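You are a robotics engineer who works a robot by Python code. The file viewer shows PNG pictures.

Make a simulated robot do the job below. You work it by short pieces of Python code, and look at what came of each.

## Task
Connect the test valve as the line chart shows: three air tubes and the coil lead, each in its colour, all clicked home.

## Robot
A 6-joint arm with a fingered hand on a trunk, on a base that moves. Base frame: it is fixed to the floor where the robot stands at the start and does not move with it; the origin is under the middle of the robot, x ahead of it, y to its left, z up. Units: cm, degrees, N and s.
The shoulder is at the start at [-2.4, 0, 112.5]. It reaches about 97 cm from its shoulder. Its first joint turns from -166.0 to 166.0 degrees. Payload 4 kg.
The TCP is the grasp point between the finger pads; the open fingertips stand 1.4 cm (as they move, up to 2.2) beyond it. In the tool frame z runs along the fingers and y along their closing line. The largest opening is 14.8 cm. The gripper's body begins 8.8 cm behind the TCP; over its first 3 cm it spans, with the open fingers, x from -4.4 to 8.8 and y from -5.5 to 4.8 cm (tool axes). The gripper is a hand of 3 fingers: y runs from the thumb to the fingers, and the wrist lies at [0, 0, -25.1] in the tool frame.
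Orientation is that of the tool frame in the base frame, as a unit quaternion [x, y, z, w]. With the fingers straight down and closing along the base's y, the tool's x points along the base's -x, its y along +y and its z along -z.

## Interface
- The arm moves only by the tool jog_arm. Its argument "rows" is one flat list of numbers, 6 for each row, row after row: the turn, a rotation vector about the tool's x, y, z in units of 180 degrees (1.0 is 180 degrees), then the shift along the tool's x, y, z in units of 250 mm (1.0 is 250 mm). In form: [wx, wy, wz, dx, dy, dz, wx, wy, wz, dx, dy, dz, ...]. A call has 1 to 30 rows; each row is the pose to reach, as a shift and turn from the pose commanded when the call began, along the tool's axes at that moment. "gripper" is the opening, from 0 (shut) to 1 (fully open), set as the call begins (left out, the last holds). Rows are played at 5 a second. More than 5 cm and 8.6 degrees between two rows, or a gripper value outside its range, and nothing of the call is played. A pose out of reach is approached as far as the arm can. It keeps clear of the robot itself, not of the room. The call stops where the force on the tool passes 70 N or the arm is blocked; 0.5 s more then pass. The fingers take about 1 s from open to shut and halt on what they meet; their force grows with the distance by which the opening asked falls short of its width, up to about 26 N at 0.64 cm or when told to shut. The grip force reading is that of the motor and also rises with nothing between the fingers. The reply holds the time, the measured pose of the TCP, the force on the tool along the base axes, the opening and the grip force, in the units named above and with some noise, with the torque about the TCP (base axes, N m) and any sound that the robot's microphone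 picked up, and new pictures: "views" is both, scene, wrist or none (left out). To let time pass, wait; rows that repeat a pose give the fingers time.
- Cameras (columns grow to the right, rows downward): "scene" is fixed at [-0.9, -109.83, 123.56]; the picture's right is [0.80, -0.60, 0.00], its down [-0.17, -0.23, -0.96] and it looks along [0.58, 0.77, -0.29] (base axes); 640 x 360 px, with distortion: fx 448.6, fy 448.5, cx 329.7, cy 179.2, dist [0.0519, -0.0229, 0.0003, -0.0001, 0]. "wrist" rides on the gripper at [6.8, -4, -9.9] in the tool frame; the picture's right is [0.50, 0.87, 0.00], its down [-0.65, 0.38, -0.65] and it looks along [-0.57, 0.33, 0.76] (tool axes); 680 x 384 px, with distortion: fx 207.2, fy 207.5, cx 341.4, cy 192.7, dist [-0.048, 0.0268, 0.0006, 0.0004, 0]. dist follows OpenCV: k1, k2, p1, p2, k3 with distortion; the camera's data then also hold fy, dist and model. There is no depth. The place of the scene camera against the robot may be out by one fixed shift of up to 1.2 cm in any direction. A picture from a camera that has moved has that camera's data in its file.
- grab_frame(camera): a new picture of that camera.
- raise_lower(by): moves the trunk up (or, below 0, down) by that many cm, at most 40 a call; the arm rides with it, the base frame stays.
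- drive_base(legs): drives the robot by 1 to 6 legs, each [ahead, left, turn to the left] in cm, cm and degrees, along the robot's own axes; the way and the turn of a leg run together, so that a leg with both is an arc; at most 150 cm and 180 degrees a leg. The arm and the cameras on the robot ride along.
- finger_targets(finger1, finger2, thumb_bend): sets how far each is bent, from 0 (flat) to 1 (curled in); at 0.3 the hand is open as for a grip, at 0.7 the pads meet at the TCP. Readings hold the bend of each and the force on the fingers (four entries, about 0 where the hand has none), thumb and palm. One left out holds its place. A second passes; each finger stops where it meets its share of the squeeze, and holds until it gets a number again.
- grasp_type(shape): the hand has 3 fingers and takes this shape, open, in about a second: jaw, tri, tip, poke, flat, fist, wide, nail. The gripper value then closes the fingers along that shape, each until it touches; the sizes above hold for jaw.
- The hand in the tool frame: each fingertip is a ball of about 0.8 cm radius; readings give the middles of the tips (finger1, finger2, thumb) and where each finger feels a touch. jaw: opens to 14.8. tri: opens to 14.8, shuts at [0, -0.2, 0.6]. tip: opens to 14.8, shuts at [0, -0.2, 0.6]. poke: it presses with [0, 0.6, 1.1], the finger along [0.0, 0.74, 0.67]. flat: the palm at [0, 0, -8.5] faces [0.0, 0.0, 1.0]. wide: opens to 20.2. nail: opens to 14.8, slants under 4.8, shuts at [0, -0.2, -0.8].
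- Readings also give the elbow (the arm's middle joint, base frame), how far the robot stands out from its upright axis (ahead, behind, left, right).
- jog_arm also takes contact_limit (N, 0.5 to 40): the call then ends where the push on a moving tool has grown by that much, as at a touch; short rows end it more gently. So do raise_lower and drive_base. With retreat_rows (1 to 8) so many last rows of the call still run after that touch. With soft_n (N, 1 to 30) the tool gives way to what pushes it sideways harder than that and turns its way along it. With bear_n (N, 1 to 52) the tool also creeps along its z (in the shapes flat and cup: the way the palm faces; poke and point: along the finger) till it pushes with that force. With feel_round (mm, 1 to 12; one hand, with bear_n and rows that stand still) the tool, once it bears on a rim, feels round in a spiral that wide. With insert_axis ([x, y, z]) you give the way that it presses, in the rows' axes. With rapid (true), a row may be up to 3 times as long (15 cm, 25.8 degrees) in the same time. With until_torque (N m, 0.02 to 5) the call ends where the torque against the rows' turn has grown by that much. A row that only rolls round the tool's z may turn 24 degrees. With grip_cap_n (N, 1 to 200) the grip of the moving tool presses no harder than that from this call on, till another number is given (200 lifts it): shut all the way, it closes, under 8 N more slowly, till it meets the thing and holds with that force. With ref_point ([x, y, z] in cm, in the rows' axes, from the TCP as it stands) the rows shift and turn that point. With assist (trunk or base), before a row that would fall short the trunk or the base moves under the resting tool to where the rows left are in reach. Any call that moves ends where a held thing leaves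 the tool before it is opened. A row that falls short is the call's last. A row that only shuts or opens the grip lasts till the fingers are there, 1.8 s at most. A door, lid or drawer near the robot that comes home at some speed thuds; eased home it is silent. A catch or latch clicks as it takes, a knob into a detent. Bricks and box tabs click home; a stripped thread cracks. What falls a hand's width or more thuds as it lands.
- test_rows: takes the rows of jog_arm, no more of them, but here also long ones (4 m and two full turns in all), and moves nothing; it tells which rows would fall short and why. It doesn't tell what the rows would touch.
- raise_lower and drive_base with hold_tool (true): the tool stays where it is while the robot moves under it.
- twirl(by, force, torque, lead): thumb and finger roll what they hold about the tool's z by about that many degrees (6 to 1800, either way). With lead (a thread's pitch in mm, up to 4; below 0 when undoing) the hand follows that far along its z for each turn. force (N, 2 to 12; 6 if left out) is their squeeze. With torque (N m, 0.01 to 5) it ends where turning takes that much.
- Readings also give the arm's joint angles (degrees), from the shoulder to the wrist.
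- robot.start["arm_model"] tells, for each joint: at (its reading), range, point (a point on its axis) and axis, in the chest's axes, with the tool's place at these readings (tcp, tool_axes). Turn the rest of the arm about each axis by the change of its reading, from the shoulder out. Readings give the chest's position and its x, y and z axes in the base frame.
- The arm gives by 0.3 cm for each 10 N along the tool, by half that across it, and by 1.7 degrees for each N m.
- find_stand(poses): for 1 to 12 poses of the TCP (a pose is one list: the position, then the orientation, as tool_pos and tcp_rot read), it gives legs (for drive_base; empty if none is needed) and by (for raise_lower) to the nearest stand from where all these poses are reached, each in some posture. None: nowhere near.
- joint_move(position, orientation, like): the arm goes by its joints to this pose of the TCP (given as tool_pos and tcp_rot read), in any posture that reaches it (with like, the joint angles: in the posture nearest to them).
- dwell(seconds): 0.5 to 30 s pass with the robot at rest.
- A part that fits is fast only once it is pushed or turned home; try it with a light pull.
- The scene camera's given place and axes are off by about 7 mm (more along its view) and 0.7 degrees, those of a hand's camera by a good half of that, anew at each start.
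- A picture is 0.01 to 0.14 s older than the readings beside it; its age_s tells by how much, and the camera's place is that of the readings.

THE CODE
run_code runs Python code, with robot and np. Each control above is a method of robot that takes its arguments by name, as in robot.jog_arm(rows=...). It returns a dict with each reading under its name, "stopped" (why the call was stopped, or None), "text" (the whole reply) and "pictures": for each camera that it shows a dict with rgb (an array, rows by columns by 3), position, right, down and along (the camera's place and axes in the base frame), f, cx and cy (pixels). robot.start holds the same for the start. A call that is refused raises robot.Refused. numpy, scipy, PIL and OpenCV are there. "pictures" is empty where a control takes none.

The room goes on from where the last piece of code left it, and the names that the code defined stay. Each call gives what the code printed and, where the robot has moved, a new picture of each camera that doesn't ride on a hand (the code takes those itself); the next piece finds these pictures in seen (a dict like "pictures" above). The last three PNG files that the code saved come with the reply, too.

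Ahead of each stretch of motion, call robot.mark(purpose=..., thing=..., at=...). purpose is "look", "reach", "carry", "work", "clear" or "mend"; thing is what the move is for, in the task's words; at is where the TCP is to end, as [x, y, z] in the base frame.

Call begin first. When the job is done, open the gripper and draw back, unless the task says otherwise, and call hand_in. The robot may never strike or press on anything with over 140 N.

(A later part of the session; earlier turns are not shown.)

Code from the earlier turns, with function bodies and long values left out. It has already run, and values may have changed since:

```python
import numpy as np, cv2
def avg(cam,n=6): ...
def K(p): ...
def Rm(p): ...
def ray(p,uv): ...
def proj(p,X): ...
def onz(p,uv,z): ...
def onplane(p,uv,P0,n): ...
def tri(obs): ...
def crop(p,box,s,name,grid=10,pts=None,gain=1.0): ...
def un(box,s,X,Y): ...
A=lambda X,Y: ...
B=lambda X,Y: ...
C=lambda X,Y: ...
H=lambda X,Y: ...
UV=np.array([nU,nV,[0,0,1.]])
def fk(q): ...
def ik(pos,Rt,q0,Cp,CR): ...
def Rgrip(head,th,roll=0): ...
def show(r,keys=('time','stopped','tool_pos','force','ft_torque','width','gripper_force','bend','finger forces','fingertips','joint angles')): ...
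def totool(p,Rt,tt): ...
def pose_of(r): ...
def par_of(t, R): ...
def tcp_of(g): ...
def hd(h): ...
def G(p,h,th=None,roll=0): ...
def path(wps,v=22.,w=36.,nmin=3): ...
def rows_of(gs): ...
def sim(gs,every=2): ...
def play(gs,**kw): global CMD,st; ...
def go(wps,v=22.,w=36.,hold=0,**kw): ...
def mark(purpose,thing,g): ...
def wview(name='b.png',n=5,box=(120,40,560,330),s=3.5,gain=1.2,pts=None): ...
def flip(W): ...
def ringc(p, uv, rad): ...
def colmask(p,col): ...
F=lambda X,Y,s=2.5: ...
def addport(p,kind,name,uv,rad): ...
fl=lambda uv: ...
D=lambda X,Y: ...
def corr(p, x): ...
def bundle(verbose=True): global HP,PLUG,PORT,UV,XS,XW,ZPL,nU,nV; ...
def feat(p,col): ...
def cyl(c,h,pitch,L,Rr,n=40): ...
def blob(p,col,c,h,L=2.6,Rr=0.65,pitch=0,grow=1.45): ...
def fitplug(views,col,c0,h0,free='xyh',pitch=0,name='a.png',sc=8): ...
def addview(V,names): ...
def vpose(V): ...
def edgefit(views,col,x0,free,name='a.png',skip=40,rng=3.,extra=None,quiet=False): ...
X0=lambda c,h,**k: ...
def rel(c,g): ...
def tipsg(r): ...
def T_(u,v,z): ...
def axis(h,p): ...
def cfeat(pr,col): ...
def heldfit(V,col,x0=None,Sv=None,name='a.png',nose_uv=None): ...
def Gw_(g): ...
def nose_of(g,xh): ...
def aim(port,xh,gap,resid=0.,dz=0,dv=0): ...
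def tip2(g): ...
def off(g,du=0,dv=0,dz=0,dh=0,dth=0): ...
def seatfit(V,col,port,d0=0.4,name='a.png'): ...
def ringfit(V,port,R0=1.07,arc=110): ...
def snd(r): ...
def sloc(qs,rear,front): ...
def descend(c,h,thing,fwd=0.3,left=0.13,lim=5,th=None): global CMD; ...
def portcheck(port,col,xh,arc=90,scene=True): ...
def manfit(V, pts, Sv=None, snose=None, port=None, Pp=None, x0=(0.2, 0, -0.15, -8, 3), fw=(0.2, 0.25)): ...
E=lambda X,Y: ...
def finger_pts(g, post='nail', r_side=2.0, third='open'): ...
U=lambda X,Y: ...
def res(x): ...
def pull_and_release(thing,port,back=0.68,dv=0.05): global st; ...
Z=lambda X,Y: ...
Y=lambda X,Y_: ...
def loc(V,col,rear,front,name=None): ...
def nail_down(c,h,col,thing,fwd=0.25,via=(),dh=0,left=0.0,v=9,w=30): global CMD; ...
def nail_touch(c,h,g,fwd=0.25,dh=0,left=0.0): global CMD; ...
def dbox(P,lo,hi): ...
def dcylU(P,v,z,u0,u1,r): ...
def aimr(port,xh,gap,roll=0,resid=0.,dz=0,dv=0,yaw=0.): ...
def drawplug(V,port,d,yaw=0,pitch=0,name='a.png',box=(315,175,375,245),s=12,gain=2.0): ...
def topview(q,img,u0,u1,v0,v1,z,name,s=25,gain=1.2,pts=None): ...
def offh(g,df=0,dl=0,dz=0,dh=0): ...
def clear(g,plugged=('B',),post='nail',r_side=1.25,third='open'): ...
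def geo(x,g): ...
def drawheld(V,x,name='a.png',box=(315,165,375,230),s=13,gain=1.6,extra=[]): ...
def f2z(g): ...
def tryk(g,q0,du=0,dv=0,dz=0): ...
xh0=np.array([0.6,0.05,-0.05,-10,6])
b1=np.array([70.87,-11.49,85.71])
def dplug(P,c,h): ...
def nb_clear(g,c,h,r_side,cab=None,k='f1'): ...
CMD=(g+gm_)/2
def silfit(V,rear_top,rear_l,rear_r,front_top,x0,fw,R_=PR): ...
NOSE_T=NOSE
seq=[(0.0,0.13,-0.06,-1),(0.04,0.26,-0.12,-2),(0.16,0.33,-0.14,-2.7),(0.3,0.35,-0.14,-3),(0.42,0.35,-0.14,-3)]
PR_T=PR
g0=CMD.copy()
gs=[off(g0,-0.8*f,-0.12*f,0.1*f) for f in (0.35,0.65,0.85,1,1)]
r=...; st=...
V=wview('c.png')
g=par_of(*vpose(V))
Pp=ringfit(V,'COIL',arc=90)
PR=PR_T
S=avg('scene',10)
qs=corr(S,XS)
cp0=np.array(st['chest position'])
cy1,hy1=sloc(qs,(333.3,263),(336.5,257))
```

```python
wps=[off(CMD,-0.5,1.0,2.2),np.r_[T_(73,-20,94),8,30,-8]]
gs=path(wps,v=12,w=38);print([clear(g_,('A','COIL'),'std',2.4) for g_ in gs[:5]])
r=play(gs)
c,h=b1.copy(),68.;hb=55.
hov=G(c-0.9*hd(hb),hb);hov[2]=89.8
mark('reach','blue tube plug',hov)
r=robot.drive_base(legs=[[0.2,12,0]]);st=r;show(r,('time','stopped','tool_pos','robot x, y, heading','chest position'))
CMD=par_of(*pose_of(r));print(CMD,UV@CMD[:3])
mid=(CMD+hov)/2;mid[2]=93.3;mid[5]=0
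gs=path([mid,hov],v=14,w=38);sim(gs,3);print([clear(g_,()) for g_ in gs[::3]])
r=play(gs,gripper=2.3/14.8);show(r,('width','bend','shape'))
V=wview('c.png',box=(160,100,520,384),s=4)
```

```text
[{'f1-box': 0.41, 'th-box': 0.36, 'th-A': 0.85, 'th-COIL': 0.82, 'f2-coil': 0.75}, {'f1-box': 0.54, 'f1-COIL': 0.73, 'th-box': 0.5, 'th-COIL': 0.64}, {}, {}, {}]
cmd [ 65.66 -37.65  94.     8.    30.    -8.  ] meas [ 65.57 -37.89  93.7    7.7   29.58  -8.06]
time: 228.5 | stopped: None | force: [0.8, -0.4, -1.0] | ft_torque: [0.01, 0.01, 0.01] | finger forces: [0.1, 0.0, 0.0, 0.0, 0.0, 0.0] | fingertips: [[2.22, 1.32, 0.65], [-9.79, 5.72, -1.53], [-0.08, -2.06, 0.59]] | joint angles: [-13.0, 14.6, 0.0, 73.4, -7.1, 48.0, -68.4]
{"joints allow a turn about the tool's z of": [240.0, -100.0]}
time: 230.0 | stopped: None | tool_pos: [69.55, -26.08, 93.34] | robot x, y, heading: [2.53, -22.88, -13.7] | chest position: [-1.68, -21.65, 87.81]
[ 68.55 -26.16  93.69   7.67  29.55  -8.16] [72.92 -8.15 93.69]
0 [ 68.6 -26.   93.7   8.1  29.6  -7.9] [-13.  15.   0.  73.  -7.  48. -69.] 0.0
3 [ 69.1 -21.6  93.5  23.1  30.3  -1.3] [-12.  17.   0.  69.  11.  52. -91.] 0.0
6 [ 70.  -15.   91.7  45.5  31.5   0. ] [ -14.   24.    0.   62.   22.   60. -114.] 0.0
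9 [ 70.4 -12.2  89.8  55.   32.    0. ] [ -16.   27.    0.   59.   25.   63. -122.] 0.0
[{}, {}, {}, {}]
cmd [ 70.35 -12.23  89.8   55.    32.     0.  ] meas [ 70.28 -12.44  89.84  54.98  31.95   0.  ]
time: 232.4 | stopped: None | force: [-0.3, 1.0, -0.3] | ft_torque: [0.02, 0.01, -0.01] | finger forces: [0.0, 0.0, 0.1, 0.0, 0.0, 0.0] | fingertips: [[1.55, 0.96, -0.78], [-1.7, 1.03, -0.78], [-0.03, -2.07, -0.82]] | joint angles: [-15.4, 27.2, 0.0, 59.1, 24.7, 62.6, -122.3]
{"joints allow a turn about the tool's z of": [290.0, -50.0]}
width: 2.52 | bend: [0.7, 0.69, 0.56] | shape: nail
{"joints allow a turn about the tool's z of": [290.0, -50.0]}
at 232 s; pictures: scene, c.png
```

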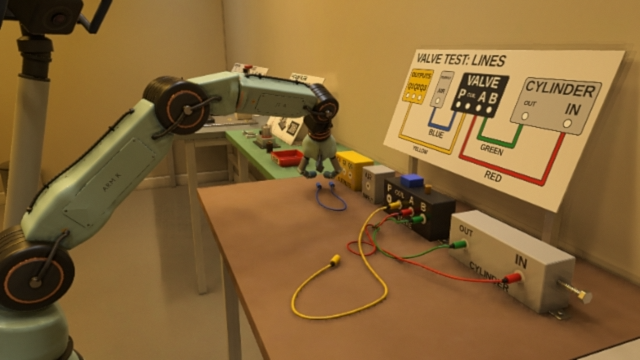

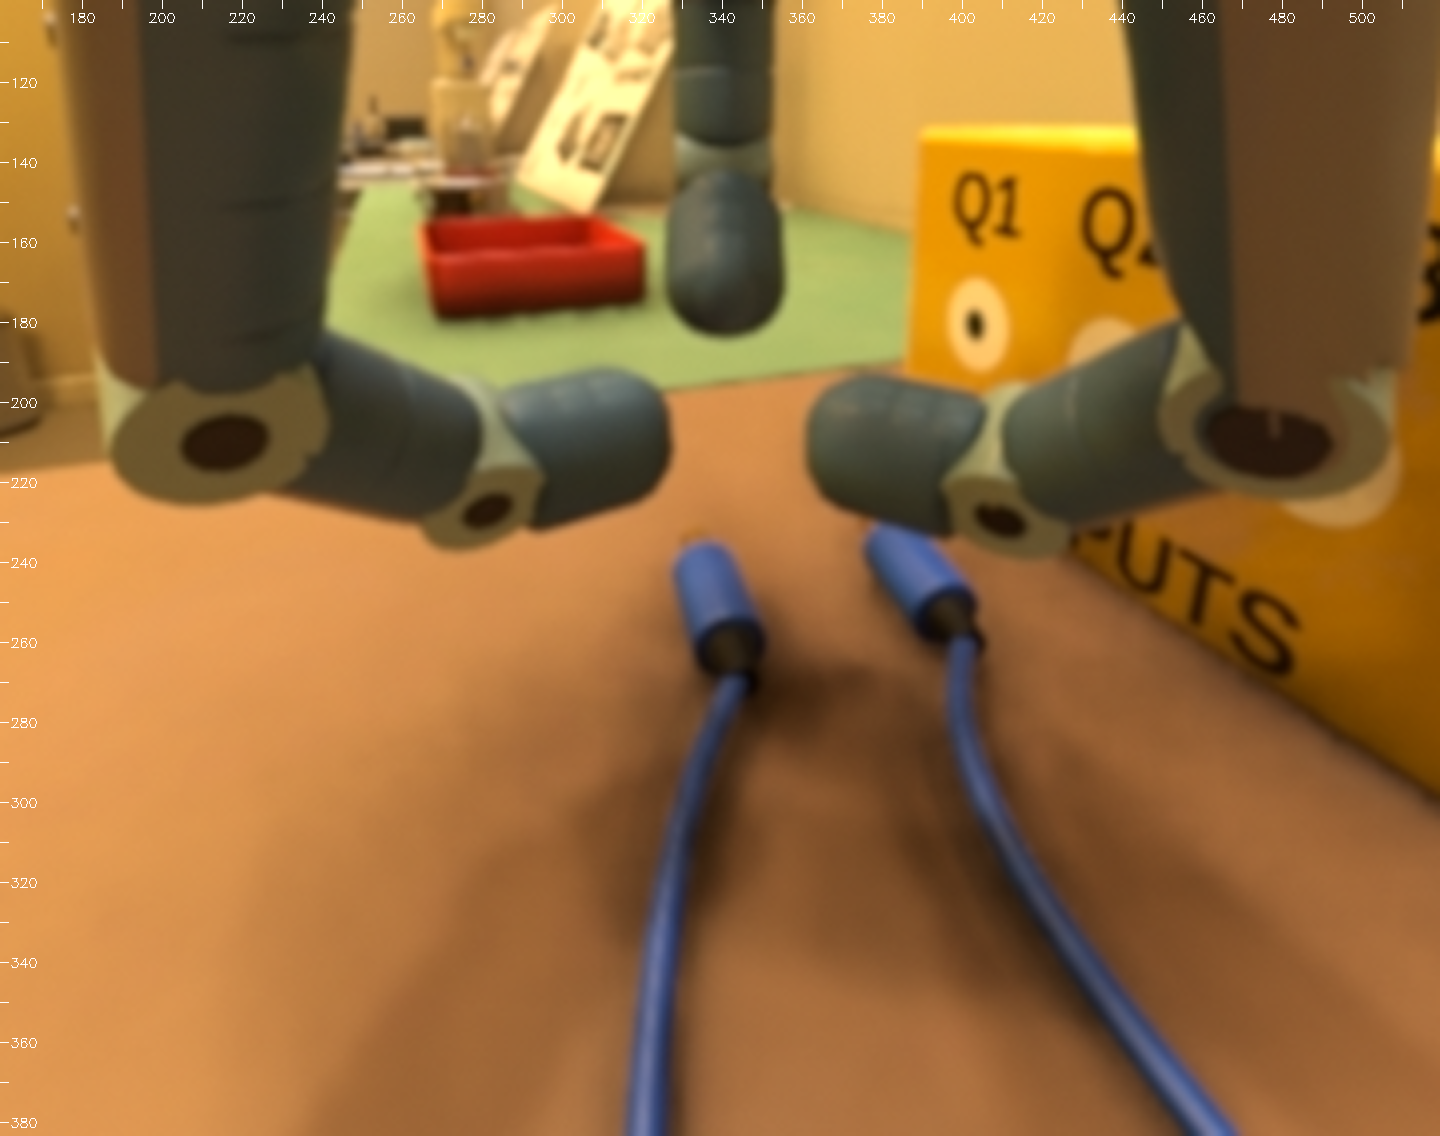

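```python
c1,h1=loc(V,'blue',(342.3,261.5),(335,242),name='a.png');c2,h2=loc(V,'blue',(396,253.5),(383,236),name='b.png')
print(c1,h1,c2,h2,rel(c2,np.r_[c1,h1]),UV@c1,UV@c2);q=corr(V,XW)
cab=np.array([onz(q,uv,z) for uv,z in [((401,260),85.68),((399,272),85.5),((401,287),85.35),((410,308),85.3),((430,338),85.3)]])
print([rel(p,np.r_[c1,h1]).round(1) for p in cab])
for hy in (46,50,54,58):
    for fw in (0.5,0.7):
        g_=G(c1-fw*hd(h1)+0.1*hd(h1+90),hy);g_[2]=86.1;print(hy,fw,nb_clear(g_,c2,h2,2.05,cab,'th'),nb_clear(g_,c2,h2,1.85,cab,'th'),clear(g_,(),'nail',2.0,'nail'))
print(tipsg(st))
```

```text
blue {'p': 0.0, 'L': 2.4, 'R': 0.6, 'x': 71.24, 'y': -10.91, 'z': 85.71, 'h': 67.27} rms 0.49 45
blue {'p': 0.0, 'L': 2.4, 'R': 0.6, 'x': 74.89, 'y': -12.4, 'z': 85.71, 'h': 67.57} rms 0.62 42
[ 71.24 -10.91  85.71] 67.27256416813499 [ 74.89 -12.4   85.71] 67.57164686915755 [ 0.03 -3.95  0.  ] [71.7   7.29 85.71] [75.61  6.76 85.71]
[array([-2. , -3.8, -0. ]), array([-2.8, -3.2, -0.2]), array([-3.9, -2.8, -0.4]), array([-5.3, -2.6, -0.4]), array([-6.9, -2.6, -0.4])]
46 0.5 [ 0.93 -0.37] [ 0.97 -0.25] {'f1-table': 0.03, 'th-table': 0.03}
46 0.7 [ 1.03 -0.38] [ 1.07 -0.27] {'f1-table': 0.03, 'th-table': 0.03}
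50 0.5 [ 0.75 -0.45] [ 0.8  -0.33] {'f1-table': 0.03, 'th-table': 0.03}
50 0.7 [ 0.87 -0.45] [ 0.91 -0.34] {'f1-table': 0.03, 'th-table': 0.03}
54 0.5 [ 0.57 -0.51] [ 0.62 -0.4 ] {'f1-table': 0.03, 'th-table': 0.03}
54 0.7 [ 0.7 -0.5] [ 0.74 -0.41] {'f1-table': 0.03, 'th-table': 0.03}
58 0.5 [ 0.38 -0.56] [ 0.42 -0.44] {'f1-table': 0.03, 'th-table': 0.03}
58 0.7 [ 0.51 -0.54] [ 0.56 -0.46] {'f1-table': 0.03, 'th-table': 0.03}
[[-0.13  1.61 -0.1 ]
 [-0.27 -1.81 -0.15]]
at 232 s; pictures: a.png, b.png
```

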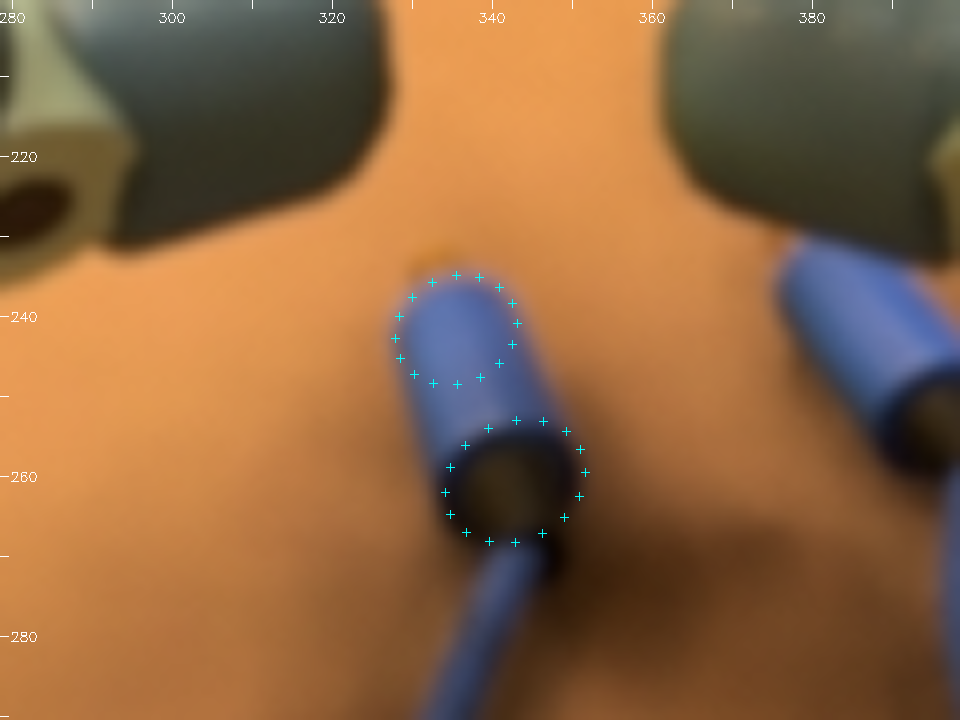

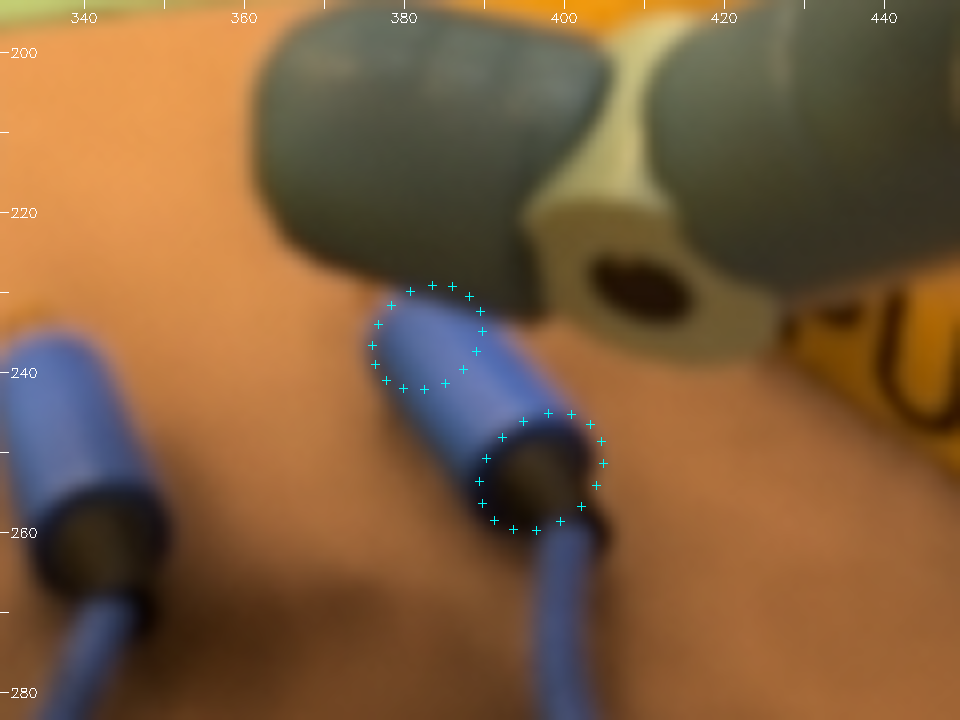

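```python
c,h=c1,h1;g=par_of(*vpose(V));offs=CMD[:3]-g[:3];print(offs)
base=c-0.5*hd(h)+0.3*hd(h+90)
tgt=G(base,54);tgt[2]=85.7;print(nb_clear(G(base+[0,0,0.39],54),c2,h2,2.05,cab,'th'))
mark('reach','blue tube plug',tgt)
up=tgt.copy();up[2]=87.6;up[:2]+=offs[:2]*0.6
r=go([up],v=4);print(tipsg(r))
V=wview(name='a.png',box=(220,150,460,300),s=5,gain=1.3)
c,h,x=edgefit([V],'blue',X0(c,h),'xyh',name=None);g=par_of(*vpose(V));print('plug rel',rel(c,g),h-g[3],'pinch in plug frame',rel(g[:3],np.r_[c,h]))
```

```text
[-0.04  0.16 -0.15]
[ 0.72 -0.43]
cmd [ 70.74 -11.15  87.6   54.    32.     0.  ] meas [ 70.73 -11.37  87.75  53.92  32.07   0.06]
time: 234.1 | stopped: None | force: [0.5, 0.6, 0.1] | ft_torque: [-0.01, -0.01, 0.0] | finger forces: [0.1, 0.0, 0.0, 0.0, 0.1, 0.0] | fingertips: [[1.76, 1.0, -0.83], [-1.58, 1.05, -0.89], [0.04, -1.94, -0.75]] | joint angles: [-16.6, 28.3, 0.0, 60.8, 24.4, 59.3, -121.4]
{"joints allow a turn about the tool's z of": [290.0, -50.0]}
[[-0.29  1.75 -0.15]
 [-0.23 -1.66 -0.2 ]]
blue {'p': 0.0, 'L': 2.4, 'R': 0.6, 'x': 71.07, 'y': -10.99, 'z': 85.71, 'h': 67.01} rms 0.37 43
plug rel [ 0.39 -0.13 -2.09] 13.084796563304927 pinch in plug frame [-0.35  0.22  2.09]
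at 234 s; pictures: scene, a.png
```

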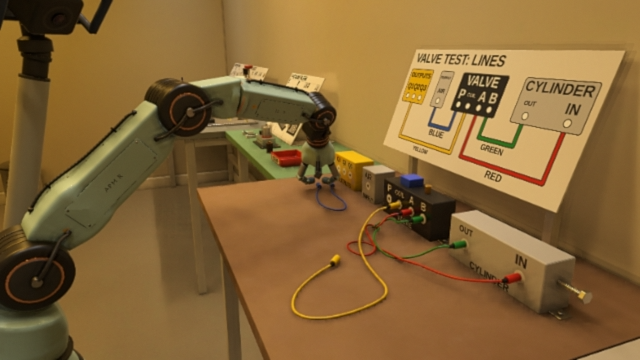

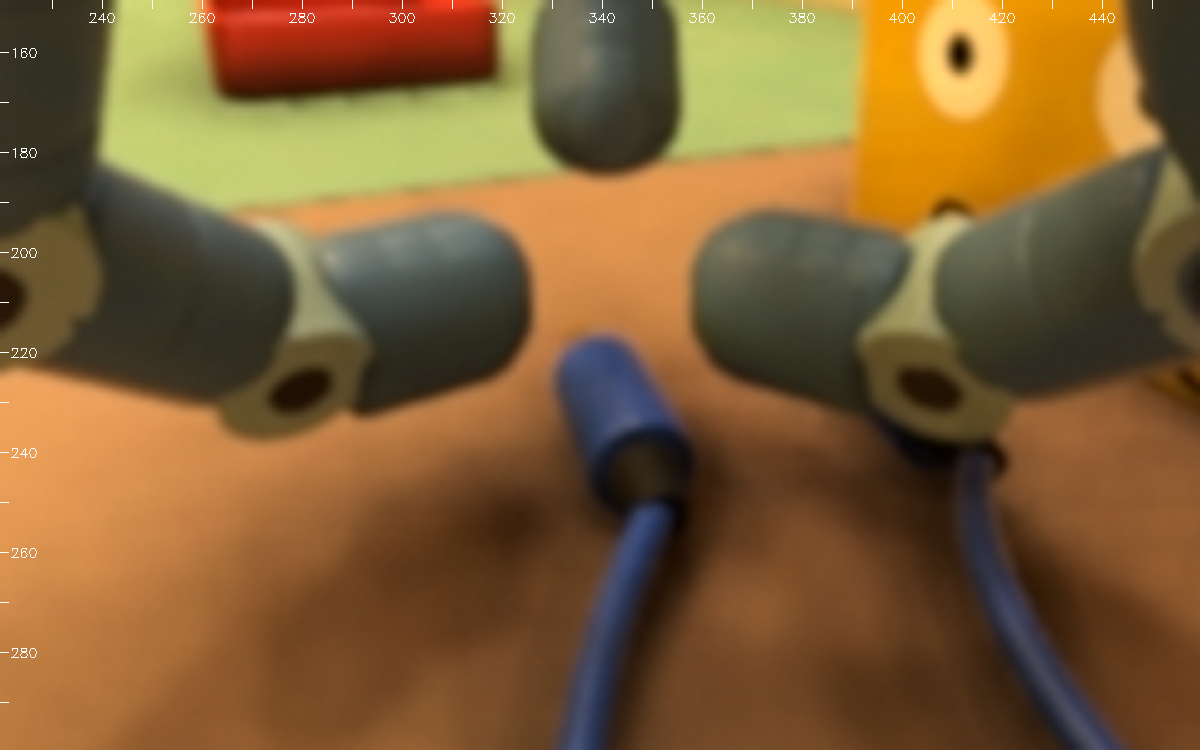

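```python
V,g=nail_touch(c,h,g,fwd=0.3,dh=54-h,left=-0.28)
print(st['finger forces'],CMD)
c_,h_,x=edgefit([V],'blue',X0(c,h),'xyh',name=None);print(rel(c_,g),h_-g[3])
V=wview(name='a.png',box=(220,150,480,320),s=5,gain=1.5)
```

```text
cmd [ 70.69 -11.15  85.7   54.    32.     0.  ] meas [ 70.82 -11.47  86.08  54.09  31.91  -0.17]
time: 236.2 | stopped: stopped in row 8: the force on the tool changed by as much as was asked; the commanded pose now lies on the row's line, as far along as the tool got | force: [0.1, 0.5, 2.0] | ft_torque: [-0.07, -0.04, -0.02] | finger forces: [0.0, 0.1, 0.1, 0.0, 0.1, 0.0] | fingertips: [[1.76, 1.0, -0.83], [-1.58, 1.05, -0.89], [0.04, -1.94, -0.75]] | joint angles: [-16.4, 28.6, 0.0, 62.7, 24.9, 57.2, -122.7]
{"joints allow a turn about the tool's z of": [290.0, -50.0], 'stopped in row 8': "the force on the tool changed by as much as was asked; the commanded pose now lies on the row's line, as far along as the tool got"}
None [[-0.29  1.75 -0.15]
 [-0.23 -1.66 -0.2 ]]
[ 70.86 -11.24  86.25  53.98  31.79  -0.12] plug rel [ 0.33 -0.02 -0.54]
[0.0, 0.1, 0.1, 0.0, 0.1, 0.0] [ 70.82 -11.47  86.08  54.09  31.91  -0.17]
blue {'p': 0.0, 'L': 2.4, 'R': 0.6, 'x': 71.24, 'y': -10.82, 'z': 85.71, 'h': 64.39} rms 0.44 38
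[ 0.57 -0.06 -0.54] 10.412093701237332
at 236 s; pictures: scene, b.png, a.png
```

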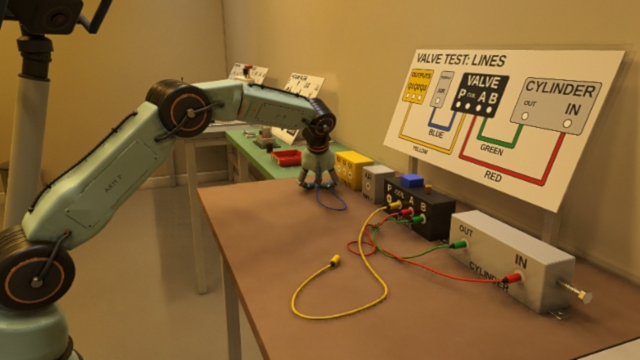

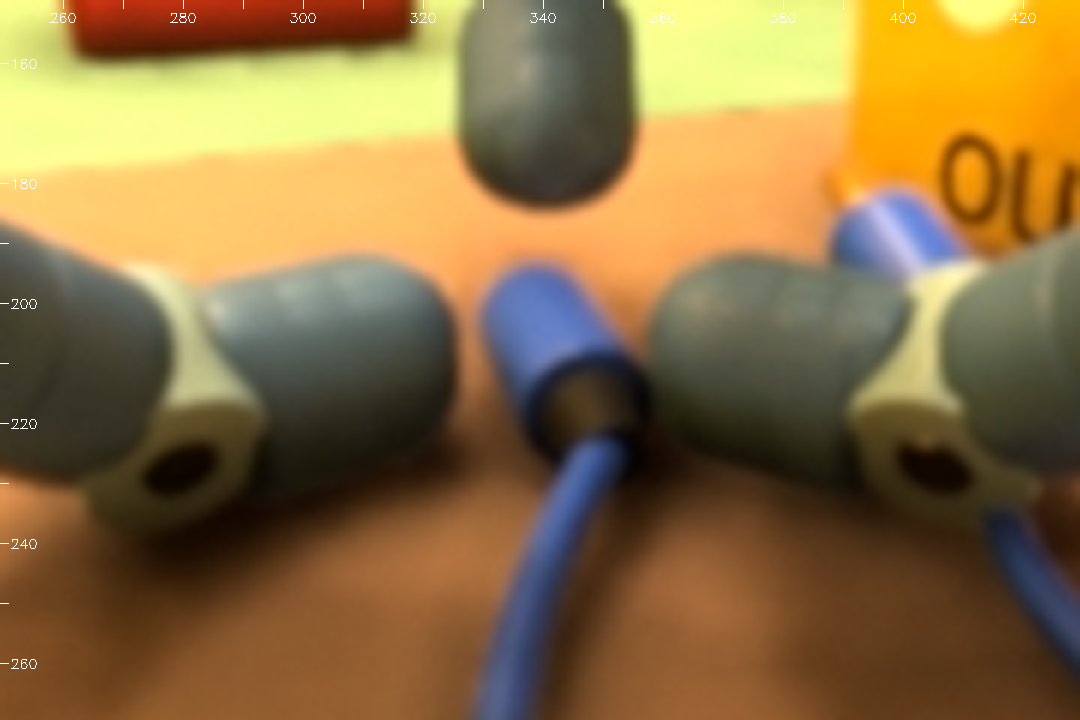

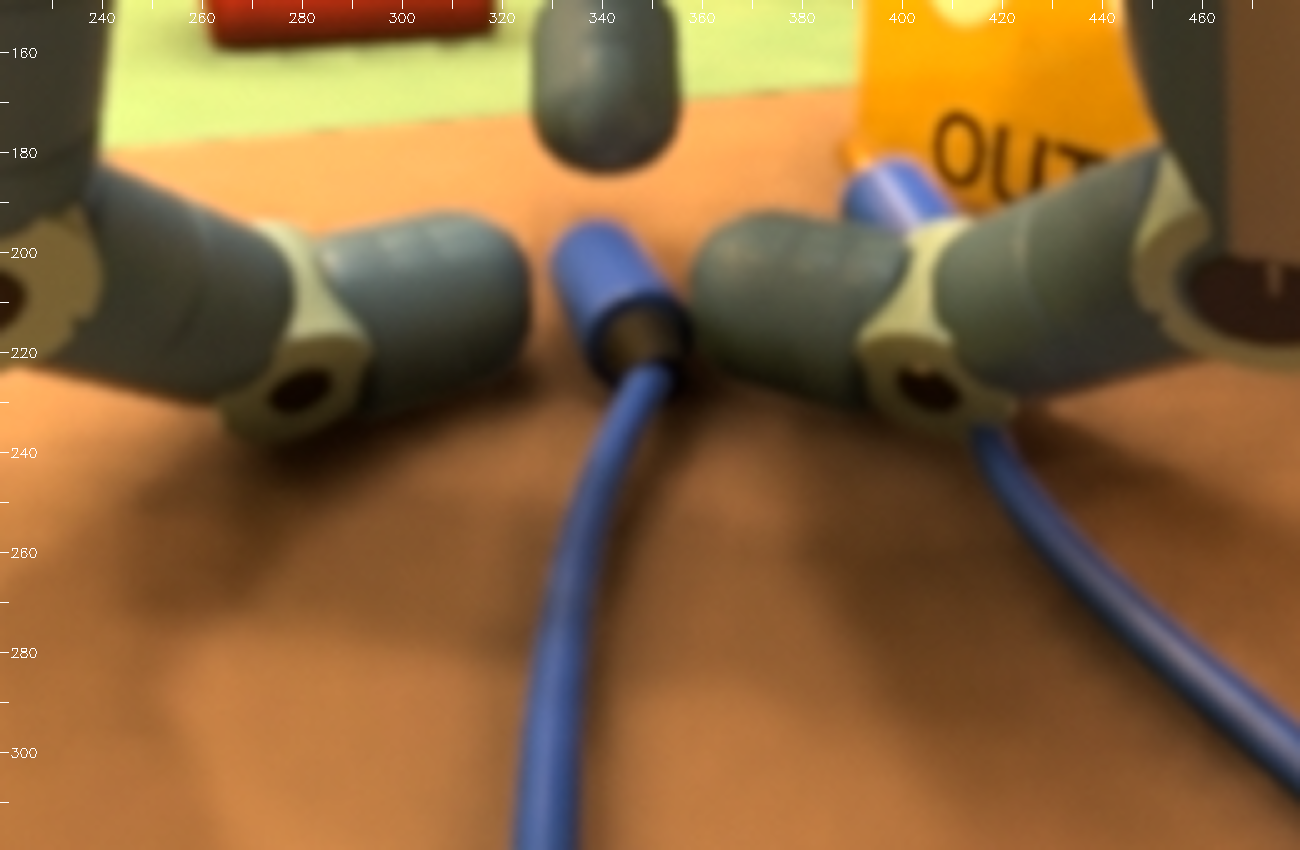

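```python
g0=CMD.copy()
gs=[offh(g0,f,l_,-d) for f,l_,d in ((0.05,0.06,0.03),(0.1,0.12,0.12),(0.13,0.14,0.2),(0.13,0.14,0.26),(0.13,0.14,0.28))]
r=play(gs,gripper=0.8/14.8,grip_cap_n=15);show(r,('width','gripper_force','bend'));print(tipsg(r))
V=wview('a.png',box=(250,150,450,270),s=6,gain=1.5);print(par_of(*vpose(V)))
```

```text
cmd [ 70.79 -11.29  85.8   54.09  31.91  -0.17] meas [ 70.72 -11.12  86.15  53.86  32.    -0.18]
time: 238.3 | stopped: None | force: [-1.1, -0.3, 7.0] | ft_torque: [-0.1, 0.03, -0.02] | finger forces: [4.8, 6.4, 0.0, 0.0, 4.8, 0.0] | fingertips: [[0.8, 1.03, -0.72], [-0.45, 0.32, -1.28], [0.04, -1.32, -0.72]] | joint angles: [-16.7, 28.5, 0.0, 63.2, 24.8, 56.7, -122.4]
{'touch': [[0.58, 0.45, -0.14], [0.01, -0.13, -0.68], [0.31, -0.75, -0.07]], "joints allow a turn about the tool's z of": [290.0, -50.0]}
width: 0.58 | gripper_force: 1.0 | bend: [0.73, 0.77, 0.61]
{'touch': [[0.58, 0.45, -0.14], [0.01, -0.13, -0.68], [0.31, -0.75, -0.07]], "joints allow a turn about the tool's z of": [290.0, -50.0]}
[[ 0.49  1.29  0.21]
 [ 0.05 -1.12 -0.07]]
[ 70.62 -11.02  86.1   53.77  31.84  -0.14]
at 238 s; pictures: scene, a.png
```

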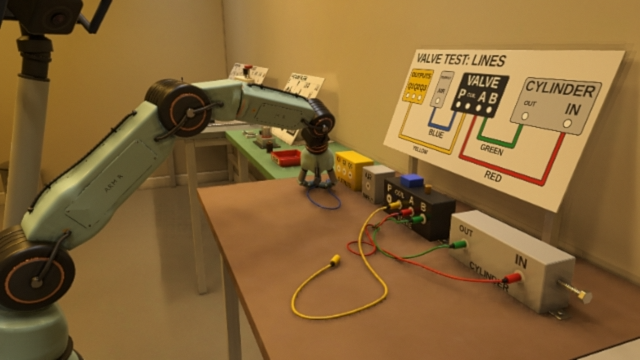

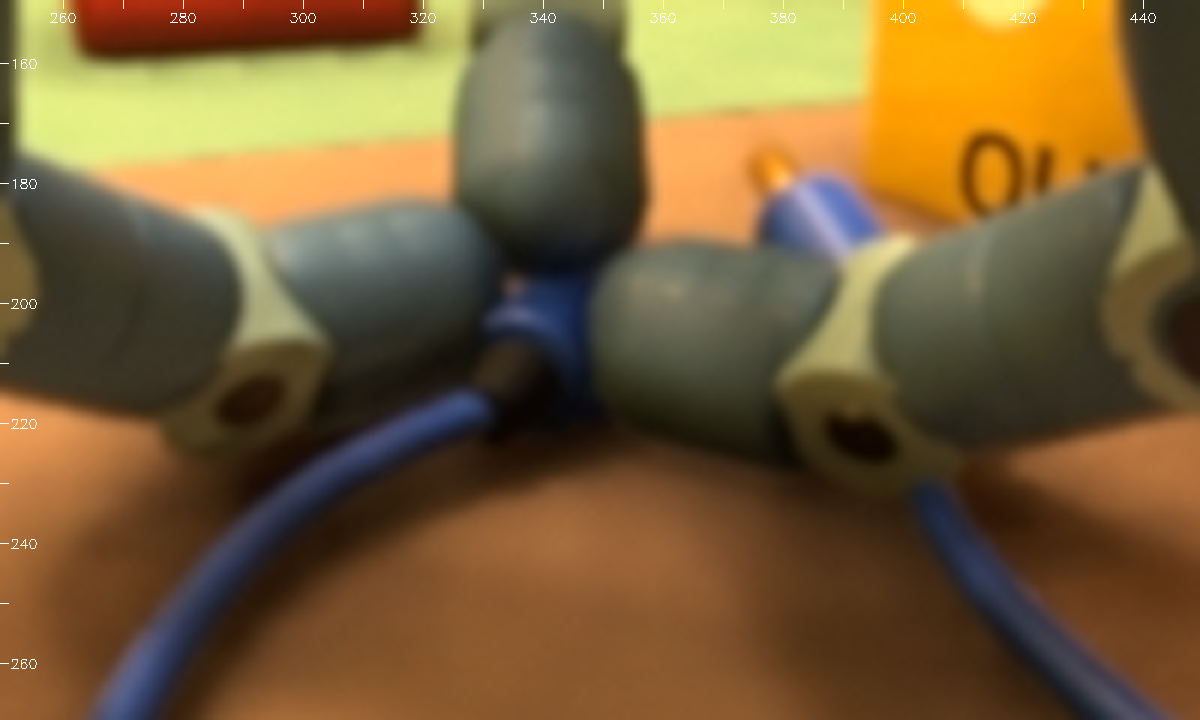

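```python
g0=CMD.copy();tg=off(g0,-4.0,0.3,0.03)
mark('work','blue tube plugs, out from the box',tg)
r=go([tg],v=3.5);show(r,('width','gripper_force','bend'));print(tipsg(r))
V=wview('a.png',box=(220,140,500,330),s=5,gain=1.5);print(par_of(*vpose(V)))
```

```text
cmd [66.99 -9.99 85.83 54.09 31.91 -0.17] meas [ 67.01 -10.03  86.26  53.81  32.01  -0.33]
time: 240.7 | stopped: None | force: [3.1, -0.8, 6.4] | ft_torque: [-0.1, -0.04, 0.04] | finger forces: [3.0, 4.2, 0.1, 0.1, 5.9, 0.0] | fingertips: [[0.97, 0.83, -0.67], [-0.7, 0.46, -1.04], [-0.07, -1.38, -0.58]] | joint angles: [-18.2, 22.0, 0.0, 74.8, 25.6, 51.3, -123.6]
{'touch': [[0.84, 0.19, -0.27], [-0.4, -0.01, -0.36], [0.29, -0.96, -0.18]], "joints allow a turn about the tool's z of": [290.0, -40.0]}
width: 0.59 | gripper_force: 0.4 | bend: [0.72, 0.75, 0.61]
{'touch': [[0.84, 0.19, -0.27], [-0.4, -0.01, -0.36], [0.29, -0.96, -0.18]], "joints allow a turn about the tool's z of": [290.0, -40.0]}
[[ 0.3   1.2   0.04]
 [ 0.18 -1.23 -0.15]]
[67.06 -9.87 86.21 53.9  31.85 -0.15]
at 241 s; pictures: scene, a.png
```

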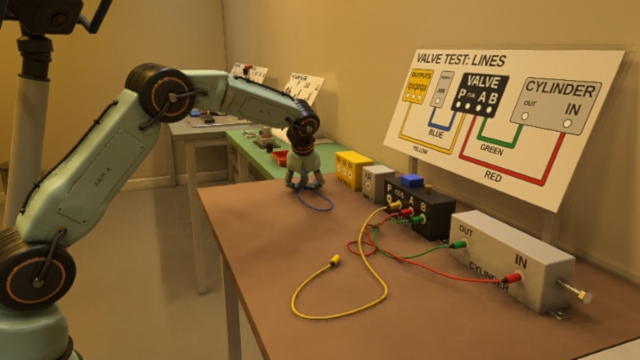

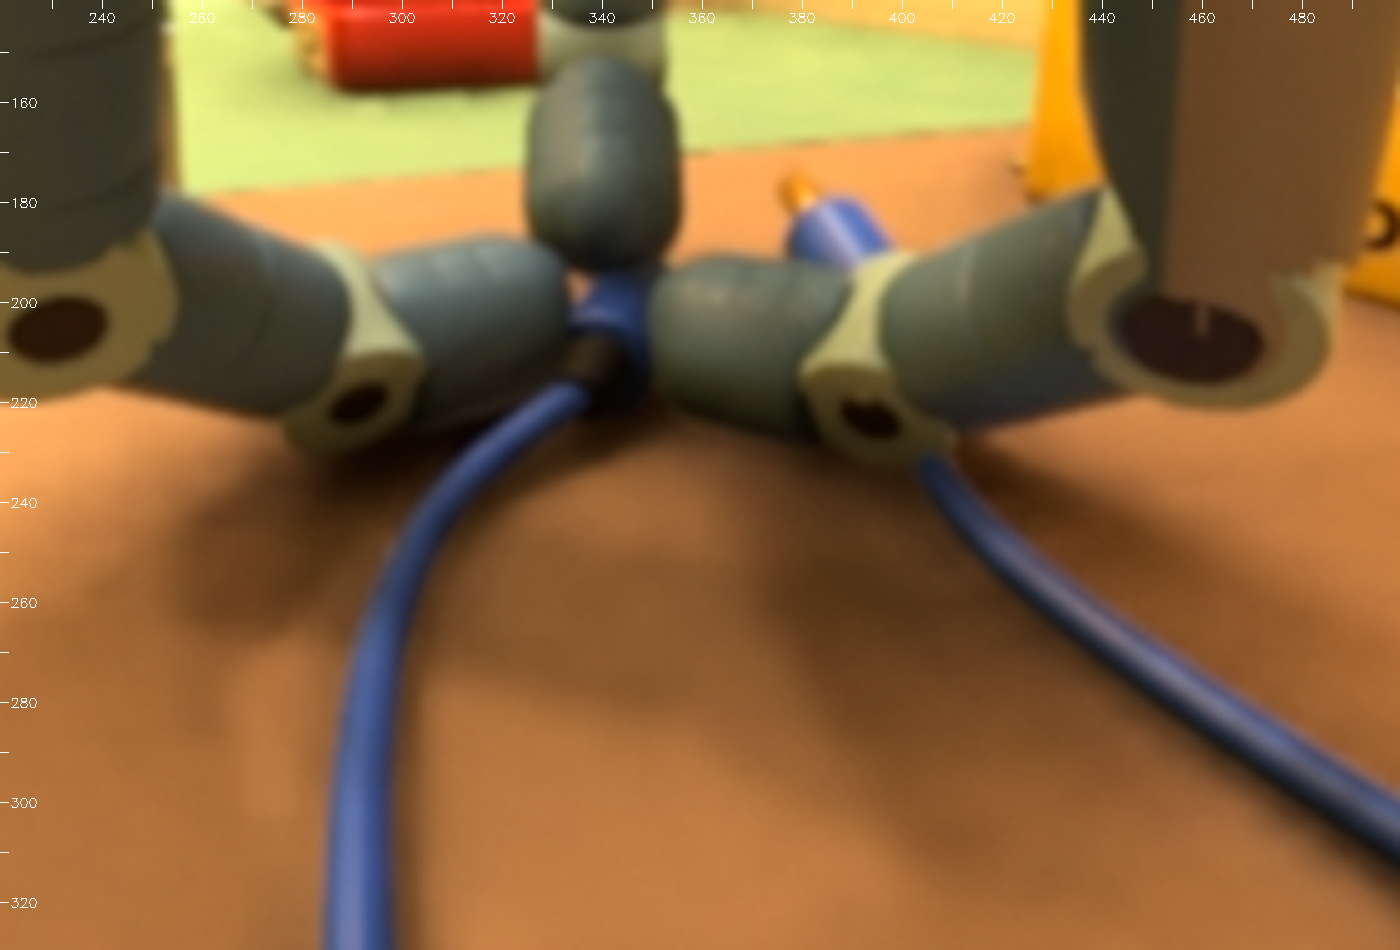

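```python
g=par_of(*vpose(V));q=corr(V,XW)
cab=np.array([onz(q,uv,85.3) for uv in [(404,232),(412,244),(426,258),(450,277),(480,296)]]);print([rel(p,g).round(1) for p in cab])
g0=CMD.copy();g0[2]=86.3
gs=[offh(g0,0,0,0.25),offh(g0,0.05,0.02,0.35,-3),offh(g0,0.25,0.05,0.35,-8),offh(g0,0.4,0.05,0.35,-12)]
mark('mend','blue tube plug',gs[-1])
r=play(gs,gripper=2.2/14.8,grip_cap_n=200);show(r,('width','gripper_force','bend'));print(tipsg(r))
V=wview('a.png',box=(220,140,500,330),s=5,gain=1.5);g=par_of(*vpose(V));print(g)
c,h,x=edgefit([V],'blue',X0(g[:3]*[1,1,0]+[0,0,85.71]+0.7*hd(g[3]),g[3]),'xyh',name='b.png');print('plug rel',rel(c,g),h-g[3])
```

```text
[array([-1.7, -3.2, -0.9]), array([-2.8, -3.2, -0.9]), array([-3.9, -3.4, -0.9]), array([-5. , -3.8, -0.9]), array([-5.9, -4.4, -0.9])]
cmd [67.18 -9.64 86.65 42.09 31.91 -0.17] meas [66.99 -9.53 86.55 42.28 32.29  0.3 ]
time: 242.0 | stopped: None | force: [1.0, 0.0, -0.2] | ft_torque: [0.03, 0.03, 0.02] | finger forces: [0.1, 0.0, 0.0, 0.0, 0.0, 0.1] | fingertips: [[1.62, 1.03, -0.76], [-1.7, 0.9, -0.76], [-0.01, -1.83, -0.78]] | joint angles: [-20.5, 19.4, 0.0, 78.8, 20.6, 44.2, -108.8]
{"joints allow a turn about the tool's z of": [280.0, -60.0]}
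width: 2.17 | gripper_force: 0.0 | bend: [0.7, 0.7, 0.57]
{"joints allow a turn about the tool's z of": [280.0, -60.0]}
[[-0.14  1.7  -0.13]
 [-0.16 -1.59 -0.13]]
[67.19 -9.41 86.63 42.24 32.18  0.22]
blue {'p': 0.0, 'L': 2.4, 'R': 0.6, 'x': 67.49, 'y': -9.13, 'z': 85.71, 'h': 53.09} rms 0.52 45
plug rel [ 0.41  0.   -0.92] 10.850742120860126
at 242 s; pictures: scene, a.png, b.png
```

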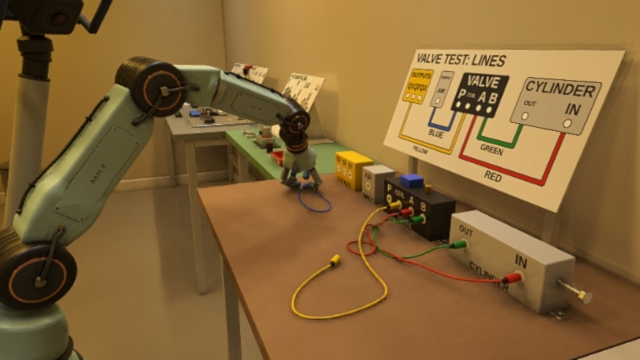

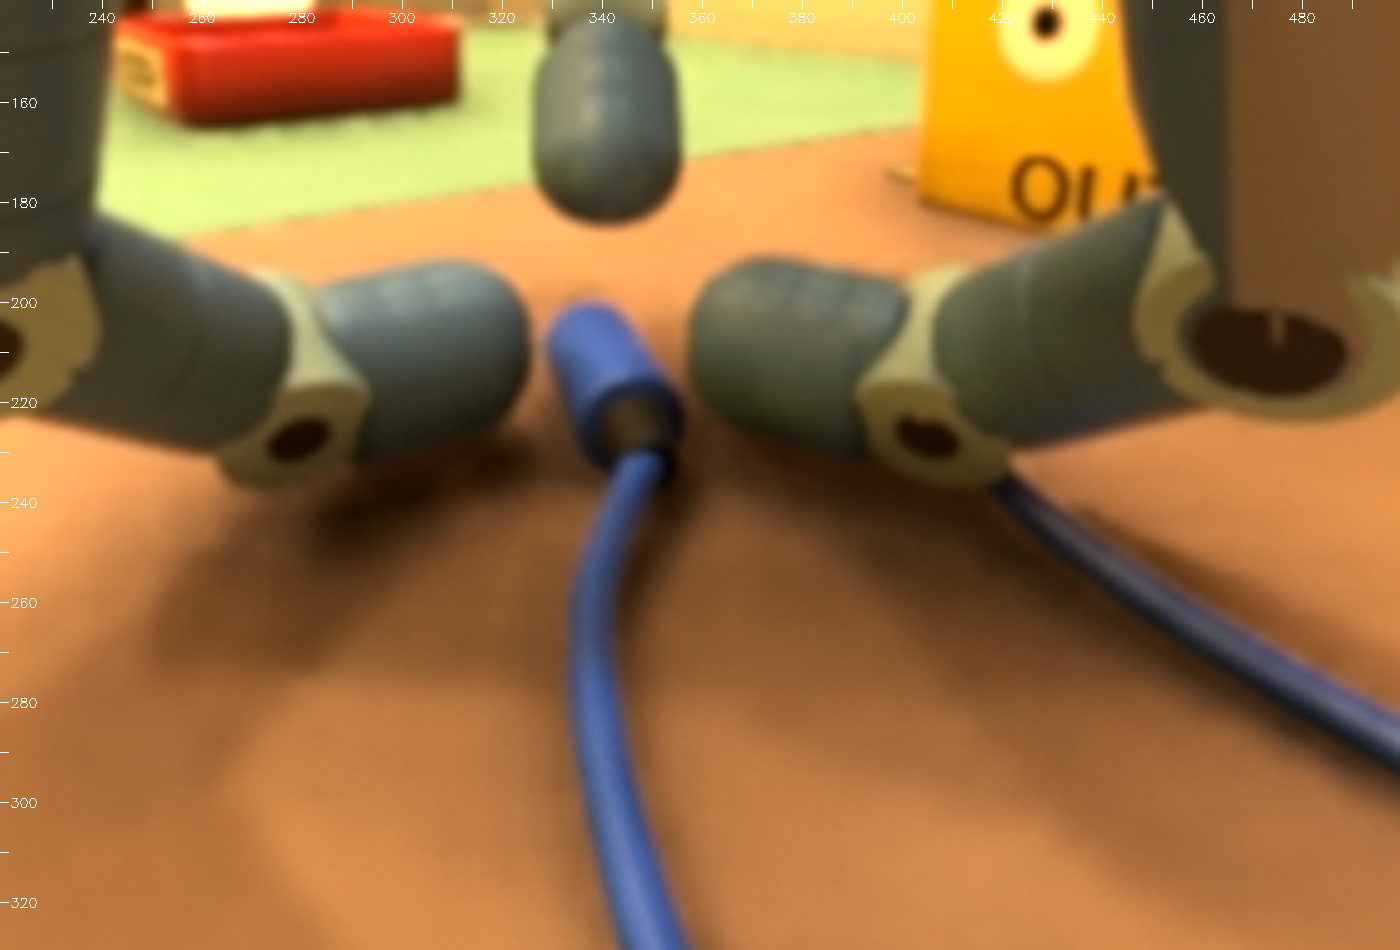

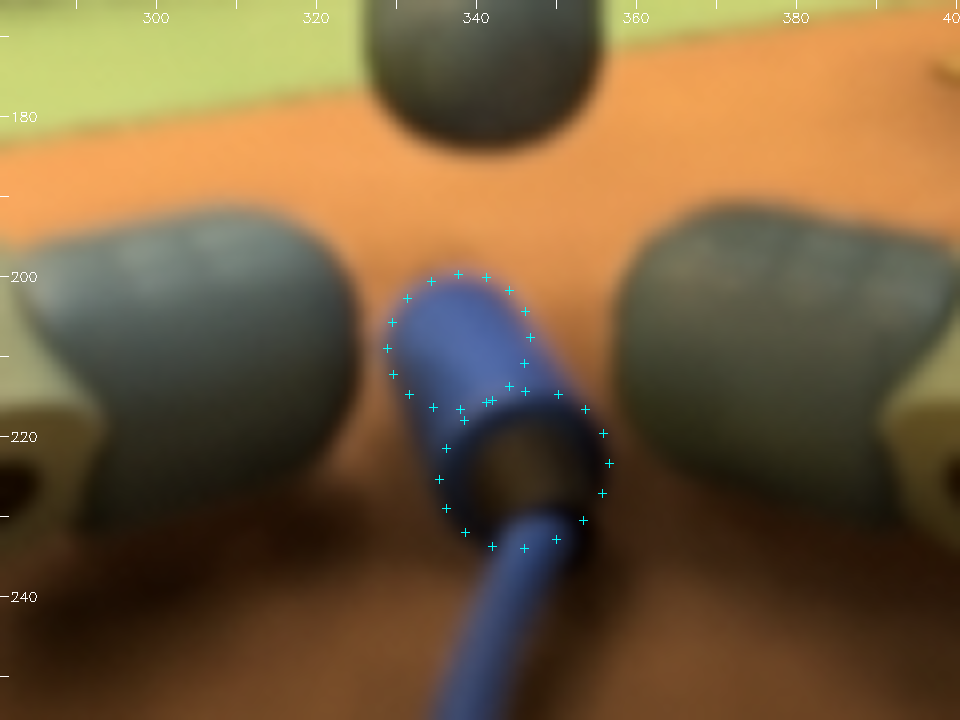

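```python
q=corr(V,XW);cab=np.array([onz(q,uv,z) for uv,z in [((420,236),85.45),((432,246),85.33),((450,259),85.3),((480,277),85.3)]]);print([rel(p,g).round(1) for p in cab])
g0=CMD.copy()
gs=[offh(g0,0.1,0.15,-0.15),offh(g0,0.2,0.5,-0.28),offh(g0,0.25,0.9,-0.33),offh(g0,0.25,1.2,-0.38),offh(g0,0.25,1.2,-0.55),offh(g0,0.25,1.1,-0.75)]
r=play(gs,contact_limit=3);print(tipsg(r))
V=wview('a.png',box=(220,140,500,330),s=5,gain=1.5);g=par_of(*vpose(V));print(g)
c,h,x=edgefit([V],'blue',X0(g[:3]*[1,1,0]+[0,0,85.71]+0.3*hd(g[3])-0.2*hd(g[3]+90),g[3]),'xyh',name='b.png');print('plug rel',rel(c,g),h-g[3])
```

```text
[array([-1.7, -4. , -1.2]), array([-2.4, -4.3, -1.3]), array([-3.5, -4.7, -1.3]), array([-4.6, -5.3, -1.3])]
cmd [66.63 -8.66 85.9  42.09 31.91 -0.17] meas [66.4  -8.61 86.02 42.22 32.4   0.08]
time: 243.5 | stopped: None | force: [-0.4, 0.9, 1.7] | ft_torque: [-0.08, -0.02, -0.03] | finger forces: [0.2, 0.1, 0.1, 0.1, 1.9, 0.0] | fingertips: [[1.62, 1.03, -0.76], [-1.7, 0.9, -0.76], [-0.09, -1.84, -0.91]] | joint angles: [-21.6, 19.0, 0.0, 80.7, 20.1, 42.4, -108.1]
{'touch': [None, None, [0.35, -4.22, -0.75]], "joints allow a turn about the tool's z of": [280.0, -60.0]}
[[-0.14  1.7  -0.13]
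 [-0.18 -1.64  0.02]]
[66.4  -8.48 86.14 42.35 32.03  0.18]
blue {'p': 0.0, 'L': 2.4, 'R': 0.6, 'x': 66.79, 'y': -8.15, 'z': 85.71, 'h': 64.18} rms 0.68 36
plug rel [ 0.51 -0.01 -0.43] 21.83686189252864
at 244 s; pictures: scene, a.png, b.png
```

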